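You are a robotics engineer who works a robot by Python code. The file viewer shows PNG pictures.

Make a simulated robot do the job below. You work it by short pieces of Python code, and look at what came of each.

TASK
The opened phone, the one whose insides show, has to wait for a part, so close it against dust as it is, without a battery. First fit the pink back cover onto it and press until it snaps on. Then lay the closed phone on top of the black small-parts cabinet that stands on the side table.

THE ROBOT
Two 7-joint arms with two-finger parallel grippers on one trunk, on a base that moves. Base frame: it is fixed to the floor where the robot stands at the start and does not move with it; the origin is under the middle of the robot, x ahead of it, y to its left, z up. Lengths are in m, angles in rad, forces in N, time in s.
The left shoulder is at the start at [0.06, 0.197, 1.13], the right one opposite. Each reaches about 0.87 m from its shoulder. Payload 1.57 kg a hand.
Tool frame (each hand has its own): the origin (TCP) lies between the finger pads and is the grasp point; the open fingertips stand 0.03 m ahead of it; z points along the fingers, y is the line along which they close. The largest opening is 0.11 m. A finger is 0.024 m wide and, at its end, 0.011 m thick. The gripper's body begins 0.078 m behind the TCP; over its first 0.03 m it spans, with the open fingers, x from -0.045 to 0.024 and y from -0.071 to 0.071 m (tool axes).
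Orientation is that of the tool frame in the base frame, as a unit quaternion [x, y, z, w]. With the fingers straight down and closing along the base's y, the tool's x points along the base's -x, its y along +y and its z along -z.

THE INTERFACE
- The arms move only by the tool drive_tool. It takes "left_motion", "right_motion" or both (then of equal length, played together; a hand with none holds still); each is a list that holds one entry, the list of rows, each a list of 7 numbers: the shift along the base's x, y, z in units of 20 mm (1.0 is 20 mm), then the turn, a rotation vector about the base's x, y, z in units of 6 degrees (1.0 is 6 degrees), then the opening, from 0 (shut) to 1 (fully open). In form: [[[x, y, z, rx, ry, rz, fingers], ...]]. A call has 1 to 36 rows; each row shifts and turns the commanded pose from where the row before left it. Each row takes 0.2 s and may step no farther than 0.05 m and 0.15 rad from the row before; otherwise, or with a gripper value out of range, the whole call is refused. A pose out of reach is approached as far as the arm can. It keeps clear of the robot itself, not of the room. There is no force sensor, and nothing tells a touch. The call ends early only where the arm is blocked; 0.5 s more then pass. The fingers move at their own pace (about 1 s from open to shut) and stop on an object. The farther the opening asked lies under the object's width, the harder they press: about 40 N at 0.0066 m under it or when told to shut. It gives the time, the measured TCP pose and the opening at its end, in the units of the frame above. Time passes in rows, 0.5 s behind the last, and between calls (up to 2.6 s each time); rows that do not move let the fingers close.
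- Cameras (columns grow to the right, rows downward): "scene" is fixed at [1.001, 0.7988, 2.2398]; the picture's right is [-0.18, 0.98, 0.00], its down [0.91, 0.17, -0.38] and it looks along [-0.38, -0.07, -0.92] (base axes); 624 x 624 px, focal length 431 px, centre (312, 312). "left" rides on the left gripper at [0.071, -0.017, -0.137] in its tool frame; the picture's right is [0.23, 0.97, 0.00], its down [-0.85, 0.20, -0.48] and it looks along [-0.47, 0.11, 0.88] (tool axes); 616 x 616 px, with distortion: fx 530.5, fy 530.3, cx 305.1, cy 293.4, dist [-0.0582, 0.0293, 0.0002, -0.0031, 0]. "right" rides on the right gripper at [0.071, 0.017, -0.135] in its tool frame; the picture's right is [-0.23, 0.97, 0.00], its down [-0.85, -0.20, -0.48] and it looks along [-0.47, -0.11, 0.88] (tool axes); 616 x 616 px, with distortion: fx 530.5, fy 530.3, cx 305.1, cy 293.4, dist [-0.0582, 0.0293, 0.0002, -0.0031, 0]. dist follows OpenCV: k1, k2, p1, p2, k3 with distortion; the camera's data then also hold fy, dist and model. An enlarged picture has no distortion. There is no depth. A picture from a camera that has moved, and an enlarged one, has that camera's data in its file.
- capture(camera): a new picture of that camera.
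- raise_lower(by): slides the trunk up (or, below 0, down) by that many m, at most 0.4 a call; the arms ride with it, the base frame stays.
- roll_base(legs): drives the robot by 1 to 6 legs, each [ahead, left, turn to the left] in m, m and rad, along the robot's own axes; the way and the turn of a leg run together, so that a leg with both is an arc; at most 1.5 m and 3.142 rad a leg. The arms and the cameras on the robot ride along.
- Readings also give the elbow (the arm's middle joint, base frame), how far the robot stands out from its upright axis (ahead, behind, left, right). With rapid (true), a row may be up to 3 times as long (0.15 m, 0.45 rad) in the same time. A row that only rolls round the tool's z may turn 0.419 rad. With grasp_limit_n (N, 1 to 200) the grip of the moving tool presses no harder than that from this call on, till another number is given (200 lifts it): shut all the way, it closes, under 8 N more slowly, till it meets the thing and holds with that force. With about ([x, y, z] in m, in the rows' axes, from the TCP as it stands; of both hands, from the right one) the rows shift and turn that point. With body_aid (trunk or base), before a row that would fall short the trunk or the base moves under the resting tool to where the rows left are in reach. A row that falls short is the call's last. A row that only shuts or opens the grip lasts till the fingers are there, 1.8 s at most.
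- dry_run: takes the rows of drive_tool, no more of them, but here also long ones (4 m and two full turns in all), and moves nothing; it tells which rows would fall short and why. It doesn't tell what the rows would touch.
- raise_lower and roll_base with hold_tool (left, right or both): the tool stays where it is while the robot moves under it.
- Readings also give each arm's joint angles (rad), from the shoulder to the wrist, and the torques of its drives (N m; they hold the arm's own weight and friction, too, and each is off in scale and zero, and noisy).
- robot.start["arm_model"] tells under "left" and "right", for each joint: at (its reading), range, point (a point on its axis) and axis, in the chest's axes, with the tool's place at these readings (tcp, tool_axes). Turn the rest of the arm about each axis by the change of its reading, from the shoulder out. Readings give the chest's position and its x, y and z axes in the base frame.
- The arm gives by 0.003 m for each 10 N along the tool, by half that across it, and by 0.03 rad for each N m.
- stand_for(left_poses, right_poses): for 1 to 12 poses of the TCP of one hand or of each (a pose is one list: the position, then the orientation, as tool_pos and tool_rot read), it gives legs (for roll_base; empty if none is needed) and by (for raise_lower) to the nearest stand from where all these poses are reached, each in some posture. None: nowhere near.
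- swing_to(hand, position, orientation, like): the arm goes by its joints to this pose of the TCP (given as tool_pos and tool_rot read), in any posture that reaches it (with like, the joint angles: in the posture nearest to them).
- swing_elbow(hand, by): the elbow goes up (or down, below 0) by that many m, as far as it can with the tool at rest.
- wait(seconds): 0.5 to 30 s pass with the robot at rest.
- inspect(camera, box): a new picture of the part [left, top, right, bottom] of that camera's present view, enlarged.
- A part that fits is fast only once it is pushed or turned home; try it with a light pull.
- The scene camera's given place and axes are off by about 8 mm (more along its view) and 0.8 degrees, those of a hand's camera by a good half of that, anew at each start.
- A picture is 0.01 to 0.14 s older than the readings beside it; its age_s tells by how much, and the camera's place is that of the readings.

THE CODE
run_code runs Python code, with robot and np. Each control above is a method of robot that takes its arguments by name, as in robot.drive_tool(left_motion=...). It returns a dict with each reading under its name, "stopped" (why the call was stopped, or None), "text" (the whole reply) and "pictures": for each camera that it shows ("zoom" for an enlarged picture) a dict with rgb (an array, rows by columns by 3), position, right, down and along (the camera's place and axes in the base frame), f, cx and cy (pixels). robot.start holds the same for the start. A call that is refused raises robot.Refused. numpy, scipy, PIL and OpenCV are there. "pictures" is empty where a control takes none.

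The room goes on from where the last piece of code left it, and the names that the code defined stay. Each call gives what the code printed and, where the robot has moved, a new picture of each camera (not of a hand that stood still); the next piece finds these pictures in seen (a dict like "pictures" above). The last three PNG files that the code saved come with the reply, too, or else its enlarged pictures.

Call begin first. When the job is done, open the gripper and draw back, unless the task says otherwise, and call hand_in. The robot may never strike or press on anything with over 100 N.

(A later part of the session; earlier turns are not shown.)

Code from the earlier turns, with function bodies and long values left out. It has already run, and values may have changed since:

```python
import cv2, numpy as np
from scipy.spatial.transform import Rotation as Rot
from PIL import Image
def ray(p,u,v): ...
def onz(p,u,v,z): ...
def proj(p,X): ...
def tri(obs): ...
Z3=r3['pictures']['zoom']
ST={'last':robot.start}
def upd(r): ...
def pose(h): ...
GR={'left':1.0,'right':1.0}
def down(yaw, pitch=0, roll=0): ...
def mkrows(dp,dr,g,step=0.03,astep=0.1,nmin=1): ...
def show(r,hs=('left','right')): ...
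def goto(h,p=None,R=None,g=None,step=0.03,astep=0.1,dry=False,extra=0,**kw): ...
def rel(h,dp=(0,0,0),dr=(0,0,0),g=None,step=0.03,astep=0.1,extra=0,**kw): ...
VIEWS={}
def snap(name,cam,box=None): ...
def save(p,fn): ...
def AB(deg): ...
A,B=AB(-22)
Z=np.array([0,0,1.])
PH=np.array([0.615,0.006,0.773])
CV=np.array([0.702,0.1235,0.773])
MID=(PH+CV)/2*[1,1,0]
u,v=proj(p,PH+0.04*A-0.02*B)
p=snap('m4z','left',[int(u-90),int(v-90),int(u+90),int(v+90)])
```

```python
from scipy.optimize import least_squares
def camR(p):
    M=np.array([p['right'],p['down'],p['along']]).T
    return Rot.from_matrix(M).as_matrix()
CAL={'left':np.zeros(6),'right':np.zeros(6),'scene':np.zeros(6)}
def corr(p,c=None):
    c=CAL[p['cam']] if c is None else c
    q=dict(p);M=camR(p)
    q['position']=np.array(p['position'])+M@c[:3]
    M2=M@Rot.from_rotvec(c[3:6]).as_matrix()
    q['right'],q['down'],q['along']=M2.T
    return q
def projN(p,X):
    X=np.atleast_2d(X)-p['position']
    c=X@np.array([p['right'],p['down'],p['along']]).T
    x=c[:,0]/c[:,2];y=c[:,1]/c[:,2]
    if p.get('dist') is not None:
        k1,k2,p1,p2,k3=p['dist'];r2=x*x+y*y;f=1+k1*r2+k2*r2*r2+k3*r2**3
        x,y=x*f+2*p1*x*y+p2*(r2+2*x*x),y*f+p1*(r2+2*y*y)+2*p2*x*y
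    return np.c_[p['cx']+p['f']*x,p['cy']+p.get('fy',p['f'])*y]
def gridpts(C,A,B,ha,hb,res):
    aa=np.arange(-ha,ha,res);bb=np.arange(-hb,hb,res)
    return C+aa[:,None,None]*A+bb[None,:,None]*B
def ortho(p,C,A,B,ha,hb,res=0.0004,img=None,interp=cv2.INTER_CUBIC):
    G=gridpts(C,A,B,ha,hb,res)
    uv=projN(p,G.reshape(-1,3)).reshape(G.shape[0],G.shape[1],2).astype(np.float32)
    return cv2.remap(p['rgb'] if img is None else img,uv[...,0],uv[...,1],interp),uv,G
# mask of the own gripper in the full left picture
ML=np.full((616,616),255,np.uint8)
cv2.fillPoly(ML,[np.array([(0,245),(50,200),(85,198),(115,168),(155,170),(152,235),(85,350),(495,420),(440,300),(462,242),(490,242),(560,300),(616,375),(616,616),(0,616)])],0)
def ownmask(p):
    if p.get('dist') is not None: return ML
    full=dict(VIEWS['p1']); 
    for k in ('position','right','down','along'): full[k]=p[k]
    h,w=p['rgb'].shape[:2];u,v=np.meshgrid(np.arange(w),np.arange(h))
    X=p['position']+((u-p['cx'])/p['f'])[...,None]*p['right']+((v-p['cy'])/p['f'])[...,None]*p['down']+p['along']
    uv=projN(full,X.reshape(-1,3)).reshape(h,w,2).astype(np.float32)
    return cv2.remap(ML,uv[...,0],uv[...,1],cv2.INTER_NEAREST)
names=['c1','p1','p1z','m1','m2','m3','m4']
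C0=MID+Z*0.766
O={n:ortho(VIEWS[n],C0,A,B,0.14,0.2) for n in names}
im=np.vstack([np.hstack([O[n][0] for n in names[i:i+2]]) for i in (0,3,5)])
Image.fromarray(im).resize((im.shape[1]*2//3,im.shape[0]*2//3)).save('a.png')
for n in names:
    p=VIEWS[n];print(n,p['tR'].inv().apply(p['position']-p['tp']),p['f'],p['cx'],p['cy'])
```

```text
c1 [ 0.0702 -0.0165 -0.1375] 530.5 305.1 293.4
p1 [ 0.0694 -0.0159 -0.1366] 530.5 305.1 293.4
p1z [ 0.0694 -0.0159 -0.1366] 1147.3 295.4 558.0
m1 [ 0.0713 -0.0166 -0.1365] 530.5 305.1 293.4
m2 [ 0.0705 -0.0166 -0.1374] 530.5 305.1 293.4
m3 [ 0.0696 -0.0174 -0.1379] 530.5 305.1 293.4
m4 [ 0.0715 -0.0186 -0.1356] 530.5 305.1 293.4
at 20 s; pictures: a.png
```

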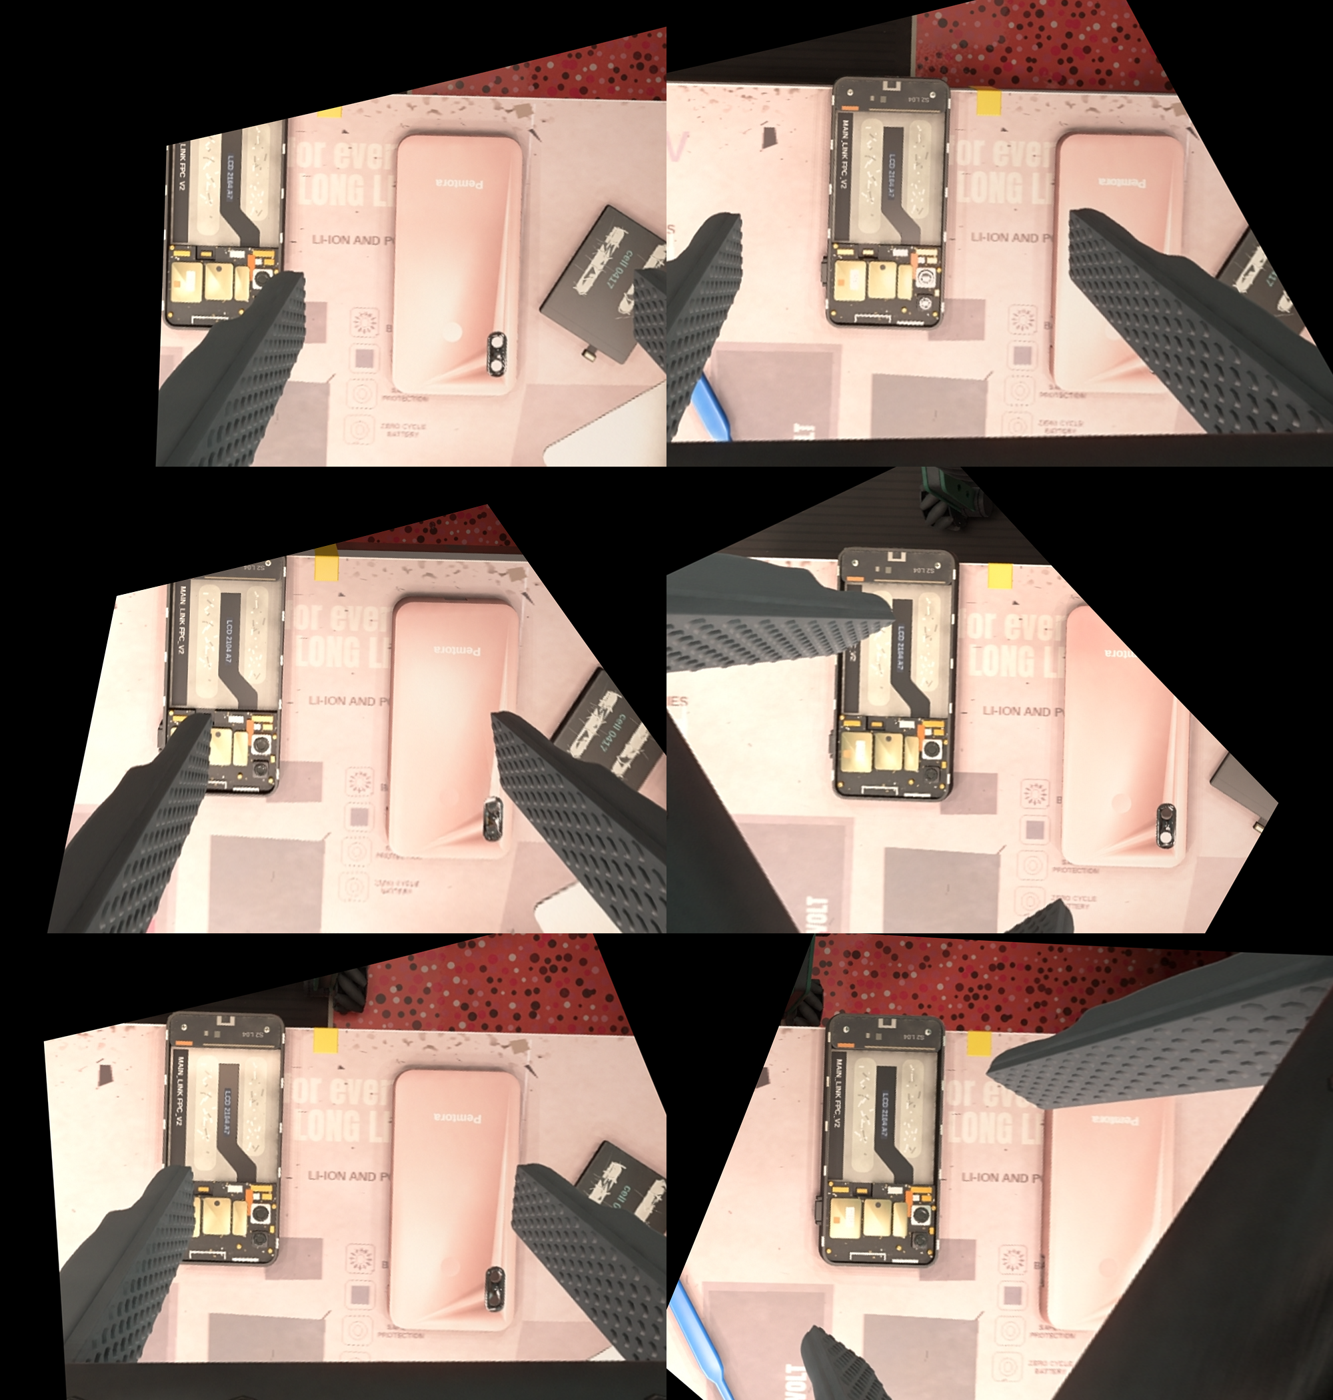

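```python
def prep(n,C,ha,hb,res=0.0004):
    p=VIEWS[n];q=corr(p)
    o,uv,G=ortho(q,C,A,B,ha,hb,res)
    m=cv2.remap(ownmask(p) if p['cam']=='left' else ownmaskR(p),uv[...,0],uv[...,1],cv2.INTER_NEAREST)
    g=cv2.cvtColor(o,cv2.COLOR_RGB2GRAY).astype(np.float32)
    g=cv2.GaussianBlur(g,(0,0),1.0)
    g=g-cv2.GaussianBlur(g,(0,0),8)
    return g,cv2.erode(m,np.ones((37,37),np.uint8)),uv,G
def tracks(names,C,ha,hb,srch=28,hw=16,thr=0.8):
    D={n:prep(n,C,ha,hb) for n in names};T=[];used=np.zeros(D[names[0]][0].shape,np.uint8)
    H,W=used.shape
    for n in names:
        g,m,uv,G=D[n]
        mm=m.copy();mm[used>0]=0
        mm[((G-[0.5256,0.0067,0])@AB(-24.1)[0])<0.004]=0
        b=hw+srch+1;mm[:b]=0;mm[-b:]=0;mm[:,:b]=0;mm[:,-b:]=0
        cs=cv2.goodFeaturesToTrack(g,150,0.002,14,mask=mm,blockSize=9)
        if cs is None: continue
        for x,y in cs[:,0].astype(int):
            t=g[y-hw:y+hw+1,x-hw:x+hw+1];ob={n:uv[y,x].astype(float)}
            for k in names:
                if k==n: continue
                g2,m2,uv2,_=D[k]
                if m2[y,x]==0: continue
                s=cv2.matchTemplate(g2[y-hw-srch:y+hw+srch+1,x-hw-srch:x+hw+srch+1],t,cv2.TM_CCOEFF_NORMED)
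                j,i=np.unravel_index(s.argmax(),s.shape)
                if s[j,i]<thr or min(i,j)==0 or max(i,j)==2*srch: continue
                s2=s.copy();s2[max(0,j-5):j+6,max(0,i-5):i+6]=-1
                if s2.max()>s[j,i]-0.07: continue
                dx=0.5*(s[j,i-1]-s[j,i+1])/(s[j,i-1]-2*s[j,i]+s[j,i+1]);dy=0.5*(s[j-1,i]-s[j+1,i])/(s[j-1,i]-2*s[j,i]+s[j+1,i])
                X,Y=x+i-srch+dx,y+j-srch+dy
                if m2[int(Y),int(X)]==0: continue
                ob[k]=np.array([cv2.getRectSubPix(np.ascontiguousarray(uv2[...,c]),(1,1),(float(X),float(Y)))[0,0] for c in (0,1)],float)
            if len(ob)>=3: T.append((G[y,x].copy(),ob));cv2.circle(used,(int(x),int(y)),10,255,-1)
    return T
from scipy.sparse import lil_matrix
def BA(T,names,sp=0.0007,sr=0.0015,verbose=True):
    cams=sorted(set(VIEWS[n]['cam'] for n in names))
    keys=[];kid={}
    for n in names:
        k=(VIEWS[n]['cam'],tuple(np.round(VIEWS[n]['position'],4)))
        if k not in keys: keys.append(k)
        kid[n]=keys.index(k)
    nc=6*len(cams);nv=6*len(keys)
    idx={n:[i for i,t in enumerate(T) if n in t[1]] for n in names}
    obs={n:np.array([T[i][1][n] for i in idx[n]]).reshape(-1,2) for n in names}
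    def view(x,n):
        ci=cams.index(VIEWS[n]['cam'])
        return corr(VIEWS[n],x[6*ci:6*ci+6]+x[nc+6*kid[n]:nc+6*kid[n]+6])
    def f(x):
        P=x[nc+nv:].reshape(-1,3)
        r=[x[:nc]/np.tile([.005]*3+[.009]*3,len(cams)),x[nc:nc+nv]/np.tile([sp]*3+[sr]*3,len(keys))]
        for n in names:
            if len(idx[n])==0: continue
            e=((projN(view(x,n),P[idx[n]])-obs[n])/(0.4*max(1,VIEWS[n]['f']/800))).ravel()
            r.append(np.sign(e)*np.sqrt(4*np.log1p(e*e/4)))
        return np.concatenate(r)
    x0=np.r_[np.concatenate([CAL[c] for c in cams]),np.zeros(nv),np.array([t[0] for t in T]).ravel()]
    m=len(f(x0));S=lil_matrix((m,len(x0)),dtype=int);row=nc+nv
    for i in range(row):S[i,i]=1
    for n in names:
        ci=cams.index(VIEWS[n]['cam'])
        for i in idx[n]:
            S[row:row+2,6*ci:6*ci+6]=1;S[row:row+2,nc+6*kid[n]:nc+6*kid[n]+6]=1;S[row:row+2,nc+nv+3*i:nc+nv+3*i+3]=1;row+=2
    from scipy.optimize._numdiff import approx_derivative,group_columns
    import scipy.sparse as sps, scipy.sparse.linalg as spl
    grp=group_columns(S);x=x0;lam=1e-3;c=(f(x)**2).sum()
    for it in range(80):
        J=approx_derivative(f,x,method='2-point',abs_step=1e-7,sparsity=(S,grp));r=f(x);H=(J.T@J).tocsc()
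        while True:
            d=-spl.spsolve(H+lam*sps.diags(H.diagonal()),J.T@r);c2=(f(x+d)**2).sum()
            if c2<c or lam>1e4: break
            lam*=5
        if c2>=c: break
        x=x+d;lam=max(lam/8,1e-10);dc=c-c2;c=c2
        if dc<1e-3 and lam<1e-6:break
    cov=np.linalg.inv(H.toarray())
    if verbose:
        print('cost',c,m,'it',it)
        for i,cn in enumerate(cams): print(cn,x[6*i:6*i+6],'sd',np.sqrt(np.diag(cov))[6*i:6*i+6])
        for n in names: print(n,len(idx[n]),x[nc+6*kid[n]:nc+6*kid[n]+6])
    return {cn:x[6*i:6*i+6] for i,cn in enumerate(cams)},{n:view(x,n) for n in names},x[nc+nv:].reshape(-1,3)
T=tracks(names,C0,0.16,0.22);print(len(T))
cal,VW,P=BA(T,names)
print(np.histogram(P[:,2],bins=np.arange(0.755,0.785,0.001)))
print(robot.capture(camera='left')['text'])
```

```text
452
cost 662.8627650688369 4450 it 23
left [-0.0007 -0.0004 -0.0012 -0.0108 -0.0005  0.0074] sd [0.0008 0.0011 0.0021 0.0014 0.0021 0.0028]
c1 271 [-0.0006  0.0002  0.0001 -0.0021 -0.0002  0.0003]
p1 404 [-0.0002 -0.0002 -0.0002 -0.0007  0.0011  0.0009]
p1z 273 [-0.0002 -0.0002 -0.0002 -0.0007  0.0011  0.0009]
m1 313 [-0.      0.0001  0.0002  0.0005  0.0007 -0.001 ]
m2 279 [-0.0001 -0.0005  0.0002  0.0006 -0.0004 -0.    ]
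m3 377 [ 0.0007  0.0004 -0.0001  0.0014 -0.0011 -0.0003]
m4 287 [ 0.0002 -0.     -0.0002 -0.     -0.      0.0003]
(array([  0,   0,   5, 203,  11,  77,  15,  16,  32,  84,   9,   0,   0,   0,   0,   0,   0,   0,   0,   0,   0,   0,   0,   0,   0,   0,   0,   0,   0,   0]), array([0.755, 0.756, 0.757, 0.758, 0.759, 0.76 , 0.761, 0.762, 0.763, 0.764, 0.765, 0.766, 0.767, 0.768, 0.769, 0.77 , 0.771, 0.772, 0.773, 0.774, 0.775,
       0.776, 0.777, 0.778, 0.779, 0.78 , 0.781, 0.782, 0.783, 0.784, 0.785]))
taken
at 20 s; pictures: none, as the robot has not moved
```

```python
CAL['left']=cal['left']
def zoomat(name,cam,X,half):
    p=robot.capture(camera=cam)['pictures'][cam];p['cam']=cam
    u,v=projN(corr(p),X)[0];W=p['rgb'].shape[0]
    u=int(np.clip(u,half,W-half));v=int(np.clip(v,half,W-half))
    return snap(name,cam,[u-half,v-half,u+half,v+half])
goto('left',MID+Z*0.92,down(-22))
goto('left',CV*[1,1,0]-0.07*A+Z*0.83,down(-22,35))
p=snap('c2','left')
p=zoomat('c2z','left',CV-0.07*A-0.01*Z,130);save(p,'a.png')
goto('left',PH*[1,1,0]-0.07*A+Z*0.83,down(-22,35))
p=snap('p2','left')
p=zoomat('p2z','left',PH-0.07*A-0.01*Z,130);save(p,'b.png')
```

```text
left [0.6587 0.0651 0.9193] ypr [-21.9    0.29  -0.29] w 0.1101 tq [0.56, -14.55, 1.19, -5.58, 0.07, 0.0, 0.0]
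left [0.6365 0.1488 0.8296] ypr [-21.81 -35.08   0.12] w 0.1101 tq [-0.24, -11.73, -2.8, -1.16, 0.2, -0.79, 0.01]
left [0.549  0.0338 0.8302] ypr [-22.37 -34.92   0.39] w 0.1101 tq [0.51, -11.6, -0.11, -1.48, -0.11, -0.89, 0.02]
at 26 s; pictures: scene, left, a.png, b.png
```

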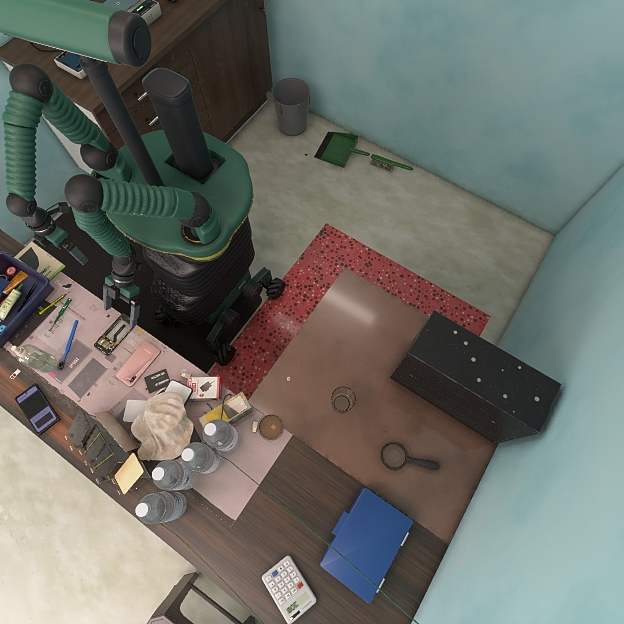

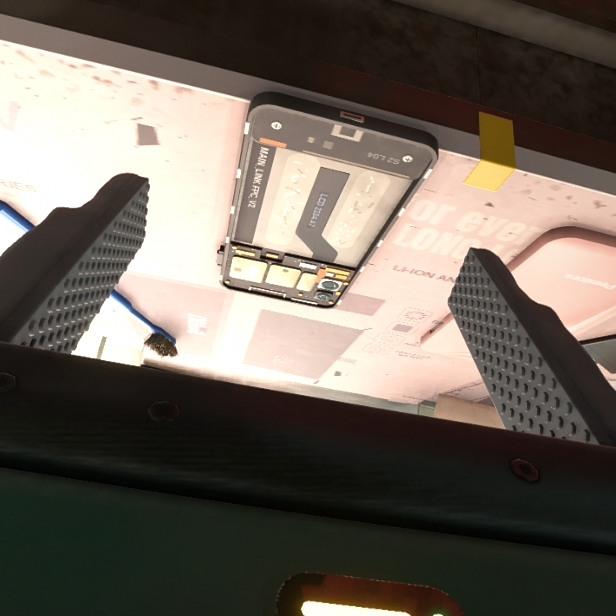

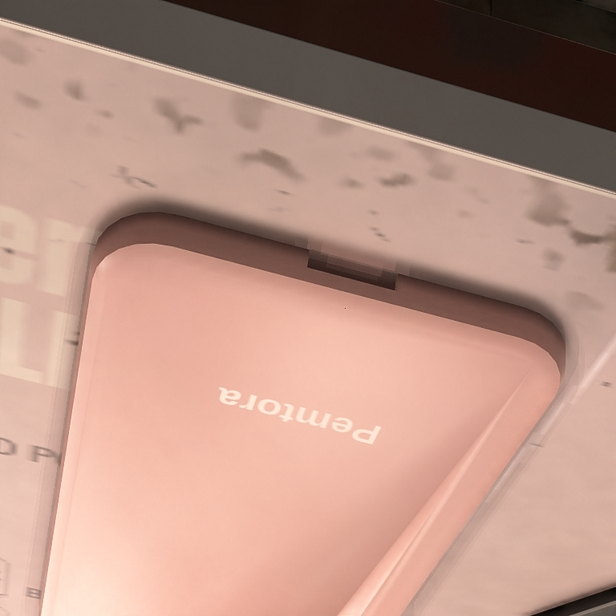

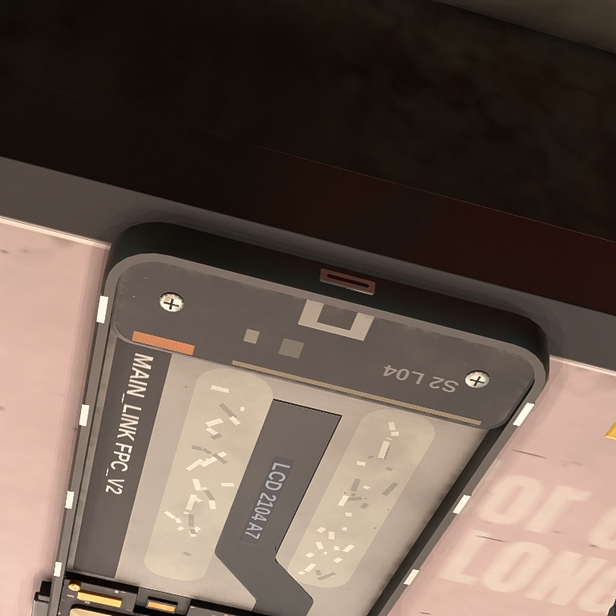

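```python
goto('left',PH*[1,1,0]-0.02*A+Z*0.89,down(-22,-15),extra=2)
p=snap('p3','left')
p=zoomat('p3z','left',PH-0.01*Z,175);save(p,'a.png')
p=zoomat('p3n','left',PH-0.01*Z-0.045*A,100)
p=zoomat('p3f','left',PH-0.01*Z+0.045*A,100)
goto('left',CV*[1,1,0]-0.02*A+Z*0.89,down(-22,-15),extra=2)
p=snap('c3','left')
p=zoomat('c3z','left',CV-0.01*Z,175);save(p,'b.png')
p=zoomat('c3n','left',CV-0.01*Z-0.045*A,100)
p=zoomat('c3f','left',CV-0.01*Z+0.045*A,100)
names=['c1','p1','p1z','m1','m2','m3','m4','c2','p2','c2z','p2z','p3','p3z','c3','c3z']
C0=MID+Z*0.760
T=tracks(names,C0,0.16,0.22,srch=20);print(len(T))
cal,VW,P=BA(T,names)
print(np.histogram(P[:,2],bins=np.arange(0.755,0.77,0.0005)))
```

```text
left [0.5957 0.0134 0.8896] ypr [-21.93  15.13  -0.48] w 0.1101 tq [-0.17, -16.0, 5.08, -3.31, 0.17, -0.18, 0.08]
left [0.6851 0.1303 0.8889] ypr [-21.73  14.87   0.07] w 0.1101 tq [0.27, -16.14, 5.34, -3.74, 0.17, -0.37, 0.04]
617
cost 1739.3343747974732 8228 it 57
left [-0.0005  0.0004 -0.0039 -0.0108 -0.0003  0.0076] sd [0.0006 0.0006 0.0012 0.0013 0.0012 0.0013]
c1 324 [-0.0003  0.0002  0.0003 -0.0025 -0.0004 -0.0001]
p1 466 [-0.0004 -0.     -0.0001 -0.0005  0.001   0.0007]
p1z 340 [-0.0004 -0.     -0.0001 -0.0005  0.001   0.0007]
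m1 332 [-0.0002  0.0007  0.0009  0.0001  0.0007 -0.001 ]
m2 326 [-0.0002 -0.0003  0.0004  0.0006 -0.0005 -0.0004]
m3 389 [ 0.001   0.0001 -0.0001  0.0013 -0.0014 -0.0006]
m4 299 [-0.      0.0004  0.0001 -0.0002 -0.0001  0.0001]
c2 198 [ 0.     -0.      0.0001  0.0001  0.0006 -0.0006]
p2 248 [ 0.0009 -0.0007 -0.0006 -0.0005  0.0002  0.0004]
c2z 51 [ 0.     -0.      0.0001  0.0001  0.0006 -0.0006]
p2z 122 [ 0.0009 -0.0007 -0.0006 -0.0005  0.0002  0.0004]
p3 331 [-0.0005  0.0002 -0.0001  0.0012  0.0003  0.0015]
p3z 304 [-0.0005  0.0002 -0.0001  0.0012  0.0003  0.0015]
c3 207 [-0.0003 -0.0005 -0.001   0.0002 -0.0004  0.0001]
c3z 144 [-0.0003 -0.0005 -0.001   0.0002 -0.0004  0.0001]
(array([  0,   0,   1,   0,   0,   0,   0,   0,   3,   4, 209,  34,   7,   5,   5,  99,  10,  10,  10,  12,  16,  52,  54,  61,  24,   1,   0,   0,   0,   0]), array([0.755 , 0.7555, 0.756 , 0.7565, 0.757 , 0.7575, 0.758 , 0.7585, 0.759 , 0.7595, 0.76  , 0.7605, 0.761 , 0.7615, 0.762 , 0.7625, 0.763 , 0.7635, 0.764 ,
       0.7645, 0.765 , 0.7655, 0.766 , 0.7665, 0.767 , 0.7675, 0.768 , 0.7685, 0.769 , 0.7695, 0.77  ]))
at 32 s; pictures: scene, left, a.png, b.png
```

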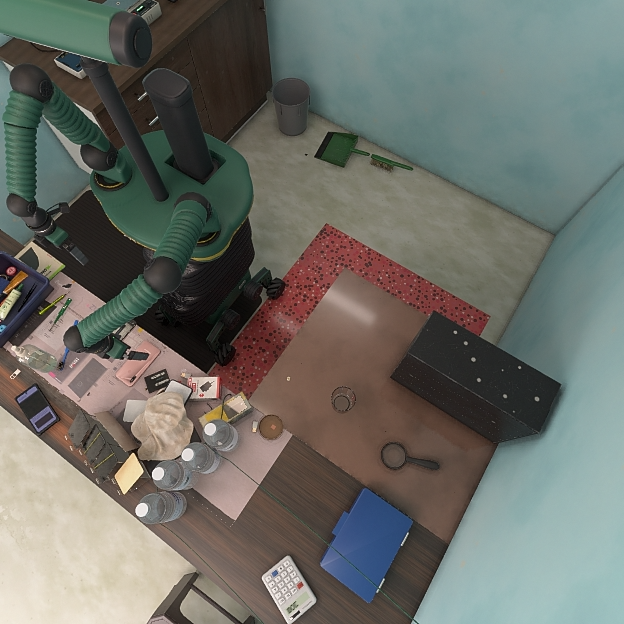

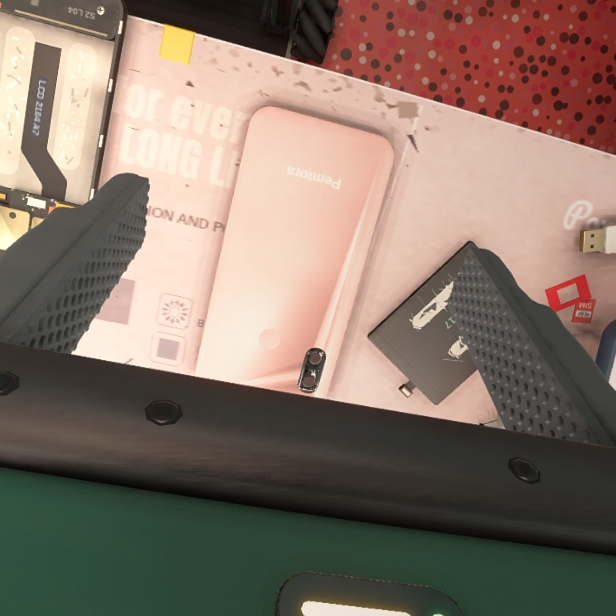

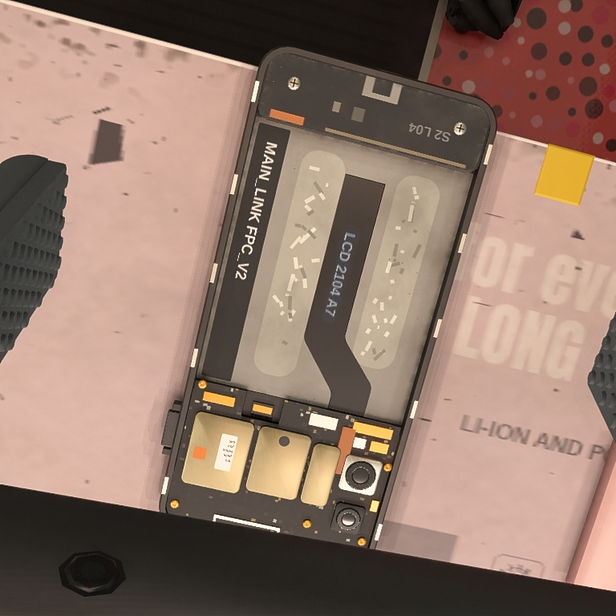

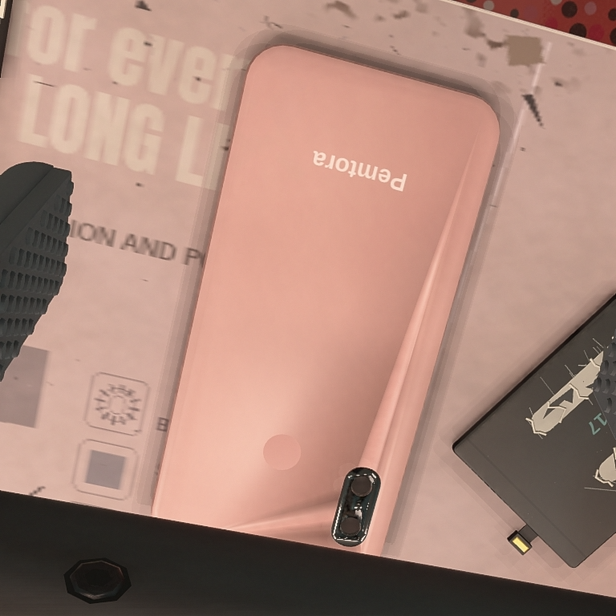

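```python
CAL['left']=cal['left']
goto('left',CV*[1,1,0]+0.01*A+0.01*B+Z*0.92,down(-22,-12),extra=2)
p=snap('c4','left')
p=zoomat('c4z','left',CV-0.01*Z,160)
names+=['c4','c4z']
T=tracks(names,C0,0.16,0.22,srch=14);print(len(T))
cal,VW,P=BA(T,names,verbose=False);CAL['left']=cal['left'];print(cal)
for k in 'nf':
    for o in ('p3','c3'):
        q=dict(VIEWS[o+k]);q.update({a:VW[o][a] for a in ('position','right','down','along')});VW[o+k]=q
def omap(p,C,A,B,ha=0.095,hb=0.05,res=0.0002,grid=0.01):
    o=ortho(p,C,A,B,ha,hb,res)[0].copy()
    for a in np.arange(-0.1,0.1001,grid):
        y=int(round((a+ha)/res));x=int(round((a+hb)/res))
        cv2.line(o,(0,y),(12,y),(0,255,0),1);cv2.line(o,(x,0),(x,12),(0,255,0),1)
    return o
PH=np.array([0.615,0.006,0.7665]);CV=np.array([0.702,0.1235,0.767])
Image.fromarray(np.hstack([omap(VW[n],PH,A,B) for n in ('p1z','p3z','m3')])).save('a.png')
Image.fromarray(np.hstack([omap(VW[n],CV,A,B) for n in ('c4z','c3z','c2z')])).save('b.png')
for i,t in enumerate(T):
    d=P[i]-CV
    if abs(d@A)<0.075 and abs(d@B)<0.034 and len(t[1])>5: print(np.array([d@A,d@B,P[i][2]]),len(t[1]))
```

```text
left [0.7156 0.1285 0.9203] ypr [-22.16  11.91  -0.11] w 0.1101 tq [-0.28, -17.06, 5.33, -3.76, 0.11, -0.34, 0.07]
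650
{'left': array([-0.0004,  0.0005, -0.0037, -0.0106, -0.0007,  0.0084])}
[-0.0423  0.0182  0.767 ] 8
[-0.0454  0.0006  0.7669] 8
[-0.046  -0.0075  0.7669] 8
[-0.0699 -0.0284  0.7653] 9
[-0.0423  0.0179  0.767 ] 11
[-0.0438  0.0078  0.7671] 9
[-0.0704 -0.0327  0.7638] 8
[-0.0442  0.0005  0.767 ] 10
[-0.0442 -0.0049  0.767 ] 10
[0.049  0.0306 0.7668] 6
[0.0545 0.0259 0.7668] 6
[0.0482 0.024  0.7669] 6
[-0.0666 -0.0334  0.765 ] 11
[0.0453 0.0265 0.7669] 6
[0.0446 0.0321 0.7668] 6
[0.0539 0.0301 0.7668] 6
[-0.0441  0.0059  0.767 ] 7
[-0.0453  0.0133  0.767 ] 8
[-0.0668 -0.0243  0.7652] 8
[ 0.0419 -0.0034  0.7669] 8
[ 0.0495 -0.0022  0.7665] 7
[0.0416 0.0021 0.7666] 6
at 33 s; pictures: scene, left, a.png, b.png
```

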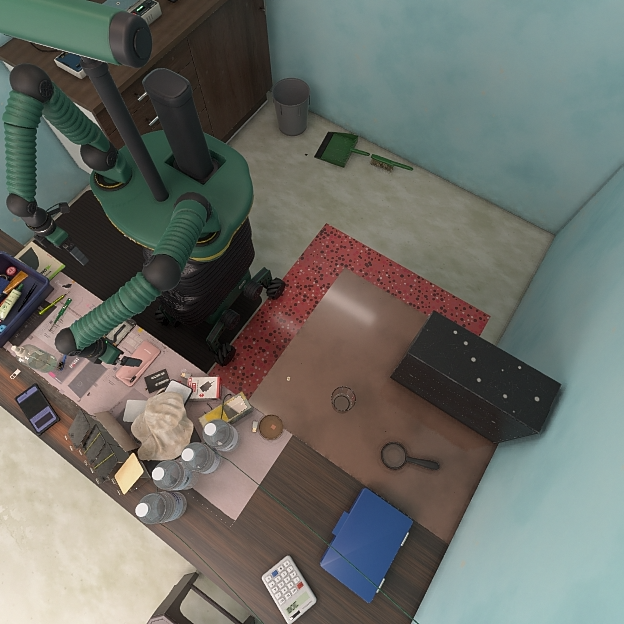

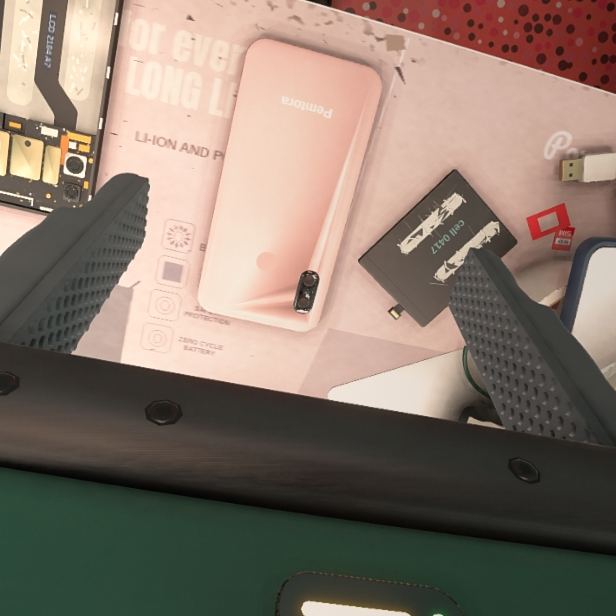

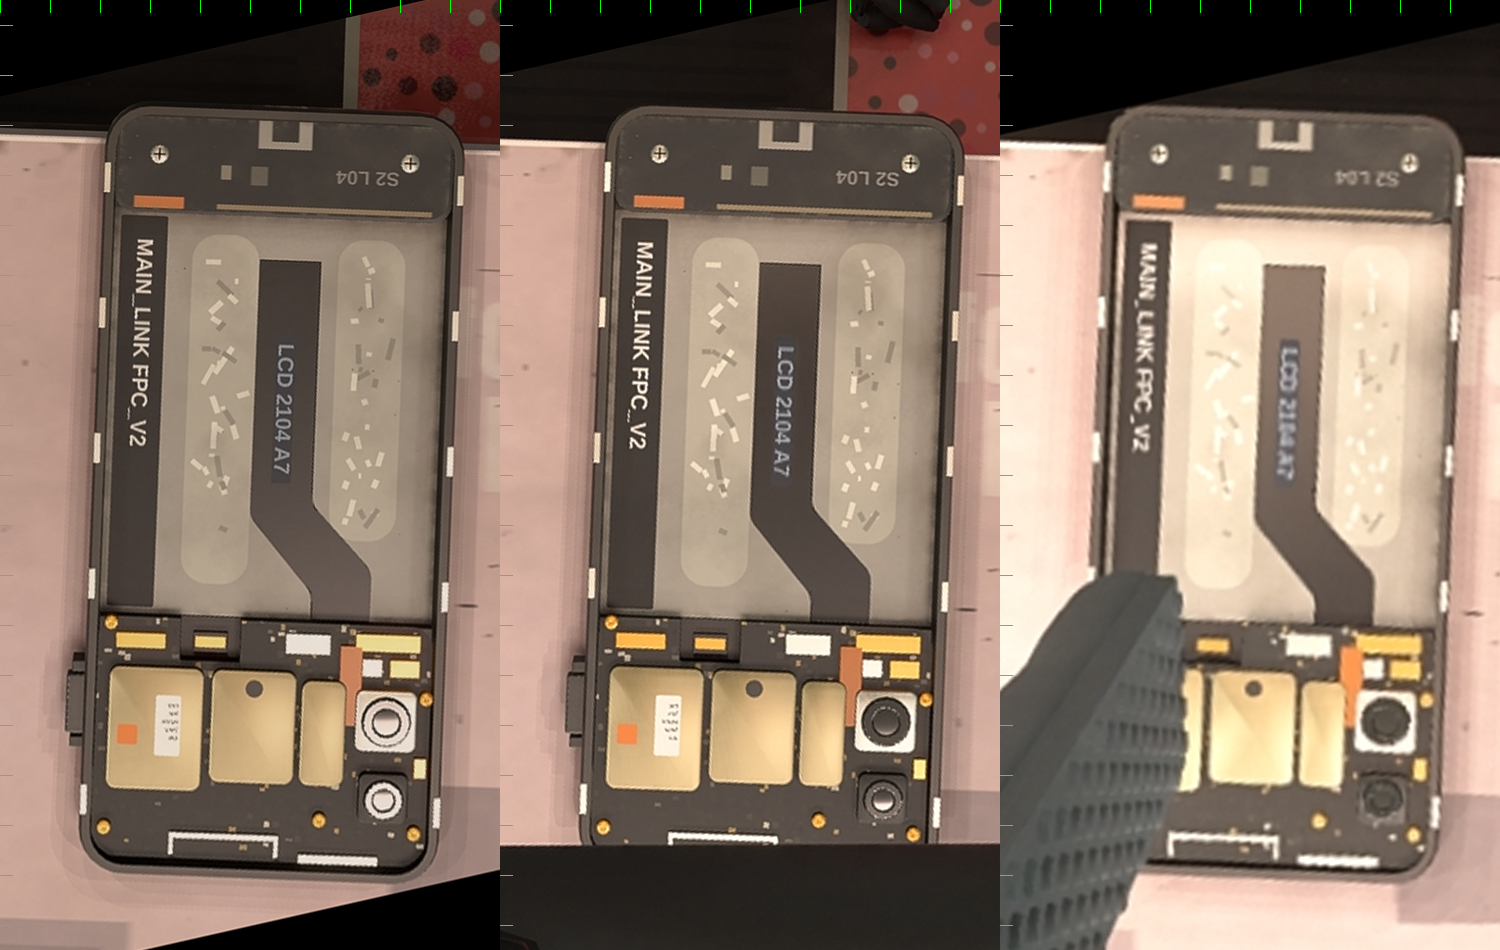

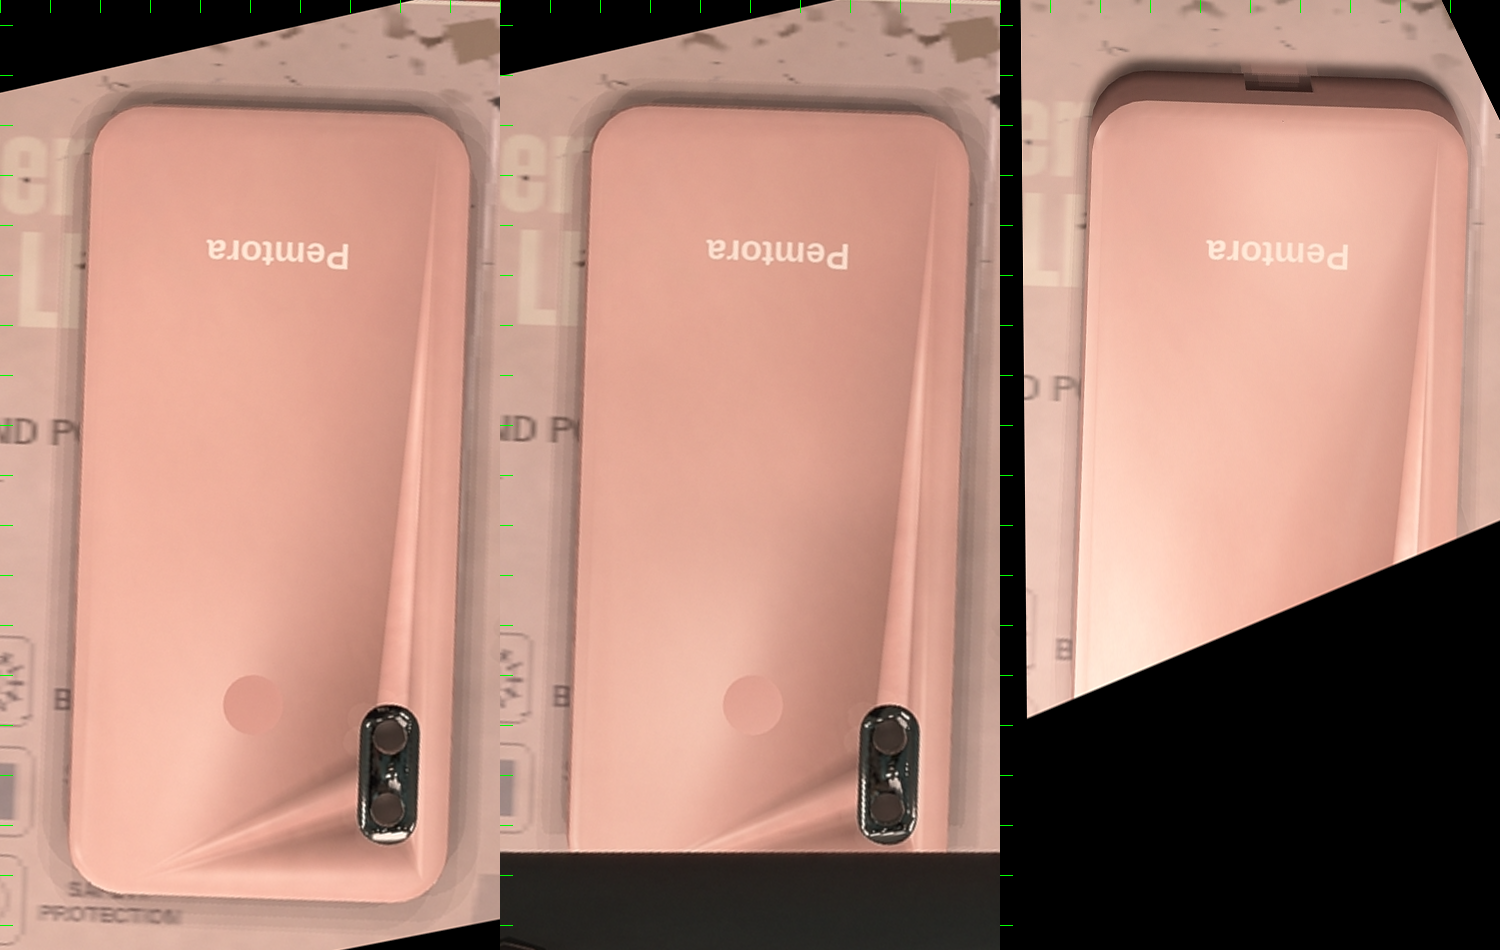

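```python
PHc=PH+0.0036*A+0.0044*B; pyaw=-24.2
CVc=CV+0.0058*A+0.0039*B; cyaw=-23.9
from scipy.ndimage import map_coordinates,gaussian_filter1d
def edgeprof(p,C,yaw,side,half,z,t0,t1,rng=0.004):
    a,b=AB(yaw)
    n,t={'near':(-a,b),'far':(a,b),'L':(b,a),'R':(-b,a)}[side]
    s=np.arange(half-rng,half+rng,0.00005);tt=np.linspace(t0,t1,60)
    G=C*[1,1,0]+Z*z+s[:,None,None]*n+tt[None,:,None]*t
    uv=projN(p,G.reshape(-1,3))
    im=np.stack([map_coordinates(p['rgb'][...,c].astype(float),[uv[:,1],uv[:,0]],order=1,cval=np.nan) for c in range(3)],-1).reshape(len(s),len(tt),3)
    pr=np.nanmean(im,1);g=np.linalg.norm(gaussian_filter1d(pr,2,axis=0,order=1),axis=1)
    pk=[i for i in range(1,len(s)-1) if g[i]>g[i-1] and g[i]>=g[i+1] and g[i]>0.25*np.nanmax(g)]
    camd=(p['position']-C)@n;camh=p['position'][2]-z
    return [(round(s[i]*1000,2),round(g[i],1)) for i in pk],round((camd-half)/camh,3)
import warnings;warnings.filterwarnings('ignore')
def pe(names,C,yaw,side,half,z,t0,t1):
    for n in names:
        e,sl=edgeprof(VW[n],C,yaw,side,half,z,t0,t1);print(side,n,(t0,t1),'slope',sl,[(float(a),float(b)) for a,b in e])
print('cover')
pe(['c2z','c3n','c4z','c1'],CVc,cyaw,'near',0.079,0.765,0.009,0.025)
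pe(['c2z','c3n','c4z','c1'],CVc,cyaw,'near',0.079,0.765,-0.025,-0.009)
pe(['c4z','c1','m2'],CVc,cyaw,'far',0.079,0.765,-0.025,0.015)
for sd in 'LR':
    pe(['c3z','c4z'],CVc,cyaw,sd,0.0377,0.765,-0.065,-0.03)
    pe(['c3z','c4z'],CVc,cyaw,sd,0.0377,0.765,0.01,0.04)
print('phone')
pe(['p2z','p3n','p1z'],PHc,pyaw,'near',0.077,0.7665,0.009,0.025)
pe(['p2z','p3n','p1z'],PHc,pyaw,'near',0.077,0.7665,-0.025,-0.009)
pe(['p1z','m2','m3','m4'],PHc,pyaw,'far',0.077,0.7665,-0.025,0.02)
for sd in 'LR':
    pe(['p3z','p1z','m4'],PHc,pyaw,sd,0.0358,0.7665,-0.057,-0.04)
    pe(['p3z','p1z','m4'],PHc,pyaw,sd,0.0358,0.7665,0.022,0.031)
print(tri([(VW['p3z'],254,90),(VW['p2z'],102,309),(VW['p1z'],210,92)]))
print(tri([(VW['p3z'],489,154),(VW['p2z'],523,413),(VW['p1z'],481,168)]))
```

```text
cover
near c2z (0.009, 0.025) slope 0.978 [(77.95, 15.8)]
near c3n (0.009, 0.025) slope -0.082 [(78.95, 10.9), (79.6, 11.2), (81.1, 4.7), (82.25, 5.4)]
near c4z (0.009, 0.025) slope -0.139 [(79.0, 7.2), (79.55, 6.4), (80.9, 2.9), (81.95, 3.7)]
near c1 (0.009, 0.025) slope 0.09 [(78.9, 8.3), (82.7, 2.6)]
near c2z (-0.025, -0.009) slope 0.978 [(77.95, 17.4)]
near c3n (-0.025, -0.009) slope -0.082 [(78.95, 12.1), (79.6, 8.7), (81.05, 4.3), (82.2, 5.3)]
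near c4z (-0.025, -0.009) slope -0.139 [(79.0, 8.4), (79.6, 5.2), (80.85, 2.6), (81.95, 3.7)]
near c1 (-0.025, -0.009) slope 0.09 [(78.9, 9.5), (82.65, 2.4)]
far c4z (-0.025, 0.015) slope -0.374 [(79.55, 11.1)]
far c1 (-0.025, 0.015) slope -0.606 [(79.75, 2.1)]
far m2 (-0.025, 0.015) slope -0.556 [(79.65, 2.8)]
L c3z (-0.065, -0.03) slope -0.22 [(38.1, 6.7), (40.0, 2.9), (41.25, 2.3)]
L c4z (-0.065, -0.03) slope -0.162 [(38.05, 8.1), (40.0, 3.3), (41.35, 2.4)]
L c3z (0.01, 0.04) slope -0.22 [(38.1, 5.6), (40.1, 1.6), (41.45, 2.0)]
L c4z (0.01, 0.04) slope -0.162 [(38.0, 8.5)]
R c3z (-0.065, -0.03) slope -0.05 [(38.0, 10.9), (39.8, 3.6)]
R c4z (-0.065, -0.03) slope -0.083 [(38.0, 9.5), (39.65, 3.8)]
R c3z (0.01, 0.04) slope -0.05 [(38.05, 9.9), (39.95, 3.3)]
R c4z (0.01, 0.04) slope -0.083 [(38.05, 9.3), (39.75, 3.2)]
phone
near p2z (0.009, 0.025) slope 0.991 [(76.0, 20.4)]
near p3n (0.009, 0.025) slope -0.081 [(74.4, 5.1), (74.9, 7.6), (76.5, 12.6), (76.95, 12.3)]
near p1z (0.009, 0.025) slope 0.085 [(74.4, 3.7), (74.85, 4.5), (76.45, 10.9), (77.25, 3.9)]
near p2z (-0.025, -0.009) slope 0.991 [(76.0, 22.3)]
near p3n (-0.025, -0.009) slope -0.081 [(74.4, 4.6), (74.9, 8.8), (76.5, 15.9)]
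near p1z (-0.025, -0.009) slope 0.085 [(74.45, 3.4), (74.85, 5.0), (76.45, 12.7)]
far p1z (-0.025, 0.02) slope -0.592 [(73.7, 14.2), (75.4, 14.4), (77.1, 10.5)]
far m2 (-0.025, 0.02) slope -0.435 [(73.85, 9.4), (75.2, 8.4), (77.05, 7.3)]
far m3 (-0.025, 0.02) slope -0.333 [(73.95, 9.7), (75.2, 8.7), (77.1, 7.5)]
far m4 (-0.025, 0.02) slope -0.349 [(74.0, 10.7), (75.2, 10.7), (77.1, 7.2)]
L p3z (-0.057, -0.04) slope -0.216 [(32.7, 12.1), (33.85, 8.0), (35.85, 16.0)]
L p1z (-0.057, -0.04) slope -0.2 [(32.8, 10.8), (33.85, 8.4), (35.4, 3.8), (35.9, 14.3)]
L m4 (-0.057, -0.04) slope -0.598 [(31.95, 2.3), (33.95, 4.8), (35.65, 8.6)]
L p3z (0.022, 0.031) slope -0.216 [(32.8, 6.3), (33.8, 12.1), (35.35, 4.0), (35.85, 11.5)]
L p1z (0.022, 0.031) slope -0.2 [(32.9, 5.6), (33.85, 13.1), (35.4, 5.9), (35.9, 12.2)]
L m4 (0.022, 0.031) slope -0.598 [(32.2, 2.1), (33.9, 6.6), (35.6, 7.0)]
R p3z (-0.057, -0.04) slope -0.043 [(32.3, 10.2), (33.55, 11.9), (34.0, 8.6), (35.6, 7.0), (36.1, 15.7)]
R p1z (-0.057, -0.04) slope -0.035 [(32.3, 9.8), (33.6, 9.9), (34.0, 8.0), (35.6, 6.6), (36.1, 12.3), (37.15, 4.1)]
R m4 (-0.057, -0.04) slope 0.327 [(33.55, 4.3), (35.5, 3.6), (37.85, 10.4)]
R p3z (0.022, 0.031) slope -0.043 [(33.55, 6.1), (34.0, 10.3), (35.65, 6.4), (36.15, 10.6), (37.5, 3.8)]
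R p1z (0.022, 0.031) slope -0.035 [(32.2, 2.9), (33.55, 5.8), (34.0, 10.8), (35.6, 6.9), (36.15, 8.8), (37.3, 3.5)]
R m4 (0.022, 0.031) slope 0.327 [(32.55, 4.1), (33.75, 3.5), (35.55, 4.9), (37.9, 10.2)]
(array([0.5488, 0.0018, 0.7671]), [0.0002297889572325603, 8.669817613136797e-05, 0.0001826781269082726])
(array([0.5779, 0.0664, 0.7669]), [0.00021358731922880265, 0.00024059492123392937, 5.13351002095775e-05])
at 33 s; pictures: none, as the robot has not moved
```

```python
PHc=PHc+0.0002*A;PHc[2]=0.767;CVc=CVc+0.0001*A;CVc[2]=0.767
ZM=0.7603
r=goto('left',CVc*[1,1,0]+Z*0.83,down(cyaw),g=0.088/0.11,extra=2)
RP=PHc*[1,1,0]-0.11*B-0.10*A+Z*0.82
print(goto('right',RP+Z*0.1,down(26,42),dry=True))
print(goto('right',RP,down(26,42),dry=True))
print(RP,pose('right')[0])
print('tray',[onz(Z3,u,v,0.85) for u,v in [(118,145),(0,300),(0,75)]])
```

```text
left [0.7084 0.1251 0.8296] ypr [-24.01  -0.04   0.36] w 0.0882 tq [0.53, -16.18, 5.39, -3.03, -0.07, -0.01, 0.01]
right hand would fall short: row 8, 9, 10, 11, 12 (row 8: joint 4 at its end (1 is at the shoulder); short by 0.009 m and 0.087 rad; the last pose is in reach with the trunk moved by 0.1 m; with body_aid the robot looks for a place from which the rows are in reach)
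right hand would fall short: row 7, 8, 10 (row 7: joint 4 at its end (1 is at the shoulder); short by 0.008 m and 0.052 rad; another posture of the arm reaches the last pose; with body_aid the robot looks for a place from which the rows are in reach)
[ 0.4862 -0.0559  0.82  ] [ 0.4224 -0.1223  0.9987]
tray [array([ 0.483 , -0.2596,  0.85  ]), array([ 0.7431, -0.323 ,  0.85  ]), array([ 0.4022, -0.4888,  0.85  ])]
at 34 s; pictures: scene, left
```

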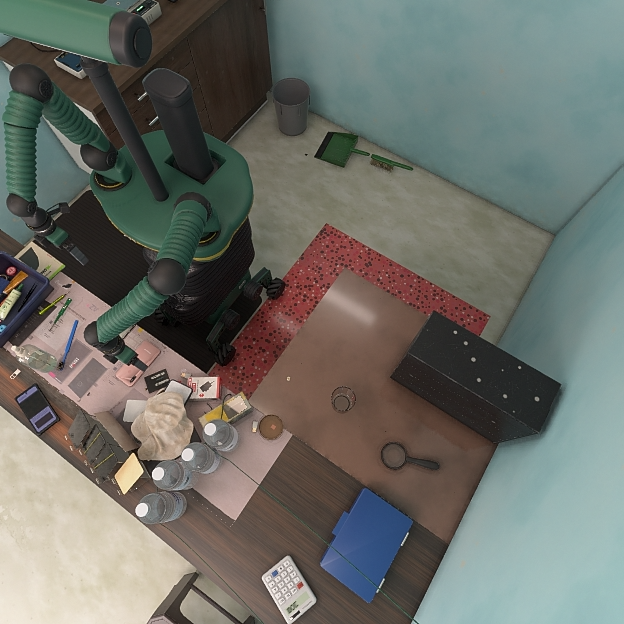

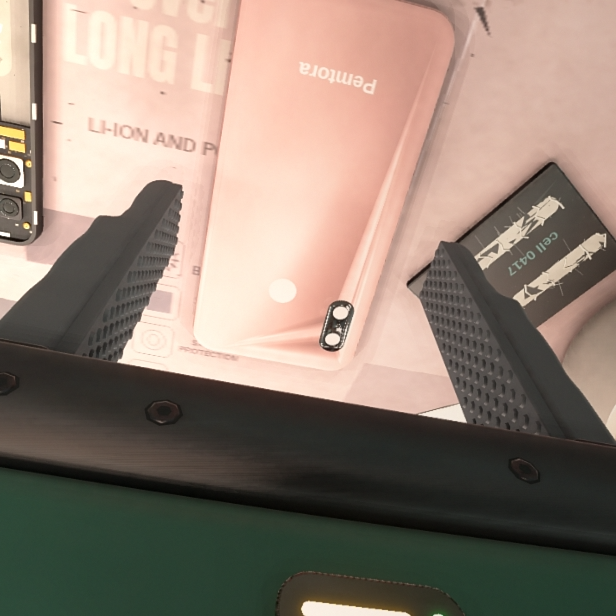

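```python
RP=PHc*[1,1,0]-0.125*B-0.07*A+Z*0.825
def path(h,wps,g=None,dry=False,step=0.03,extra=0,**kw):
    p0,R0=pose(h);rows=[];g=GR[h] if g is None else g
    for p,R in wps:
        rows+=mkrows(np.array(p)-p0,(R*R0.inv()).as_rotvec(),g,step);p0,R0=np.array(p),R
    rows+=[[0,0,0,0,0,0,g]]*extra
    if dry: return robot.dry_run(**{h+'_motion':[rows]})['text']
    GR[h]=g
    for i in range(0,len(rows),36):
        r=upd(robot.drive_tool(**{h+'_motion':[rows[i:i+36]]},**kw))
        if r.get('stopped'): break
    show(r,(h,));return r
W=[(RP+Z*0.07,down(10,10)),(RP,down(36,40))]
t=path('right',W,dry=True);print(t)
if 'short' not in t:
    r=path('right',W,extra=1);print(r['text'])
```

```text
every row is in reach
right [ 0.5089 -0.0811  0.8256] ypr [ 36.53 -39.83  -0.22] w 0.1098 tq [0.1, -11.28, 3.86, 0.61, -0.21, -0.59, 0.05]
clock: 38.4
left_tool_pos: [0.7086, 0.1248, 0.83]
left_tool_rot: [0.208, 0.978, 0.003, 0.002]
left_grip_width: 0.0882
left_joint angles: [0.667, 1.11, 0.918, 1.716, 2.032, -0.925, -2.412]
left_joint torques: [0.43, -15.6, 5.14, -3.22, 0.0, -0.06, 0.03]
left_elbow: [0.5683, 0.3453, 1.2494]
right_tool_pos: [0.5089, -0.0811, 0.8256]
right_tool_rot: [-0.294, 0.893, 0.105, 0.324]
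right_grip_width: 0.1098
right_joint angles: [0.599, 0.935, 0.6, 2.367, -0.635, -0.335, -0.682]
right_joint torques: [0.1, -11.28, 3.86, 0.61, -0.21, -0.59, 0.05]
right_elbow: [0.2843, -0.2775, 1.2895]
right joints allow a turn about the tool's z of: [6.283, -3.142]
trunk travel left (down, up): [-0.625, 0.365]
robot x, y, heading: [0.1493, 0.1416, -0.414]
stands out: [0.573, 0.331, 0.432, 0.4]
chest position: [0.153, 0.1422, 1.1295]
chest axes: [[0.9166, -0.3998, -0.0025], [0.3998, 0.9166, -0.0003], [0.0024, -0.0008, 1.0]]
at 38 s; pictures: scene, right
```

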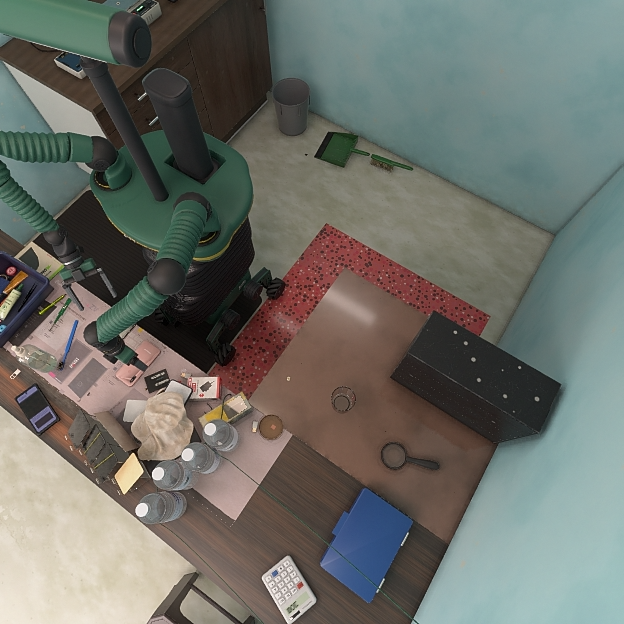

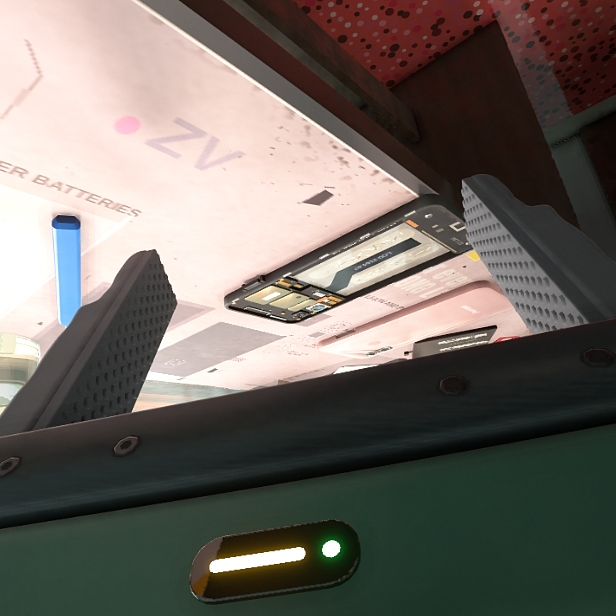

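```python
r=goto('right',RP+0.008*B-0.012*A+Z*0.0,down(40,48),extra=1)
r=goto('left',CVc*[1,1,0]+Z*0.802,down(cyaw),step=0.01,extra=3)
def rz(name,X,half,fn=None):
    p=zoomat(name,'right',X,half)
    if fn: Image.fromarray(p['rgb'][::-1,::-1]).save(fn)
    return p
p=rz('r1',PHc,150,'a.png')
p=rz('r2',CVc,70,'b.png')
p=snap('g0','left',[110,0,510,400]);save(p,'c.png')
```

```text
right [ 0.4992 -0.0687  0.8245] ypr [ 39.68 -47.83   0.18] w 0.1098 tq [0.69, -10.22, 4.83, 1.13, -0.4, -0.65, 0.07]
left [0.708  0.1257 0.802 ] ypr [-24.01   0.36   0.04] w 0.0882 tq [0.34, -16.66, 5.03, -2.83, 0.05, -0.06, 0.04]
at 41 s; pictures: scene, right, left, a.png, b.png, c.png
```

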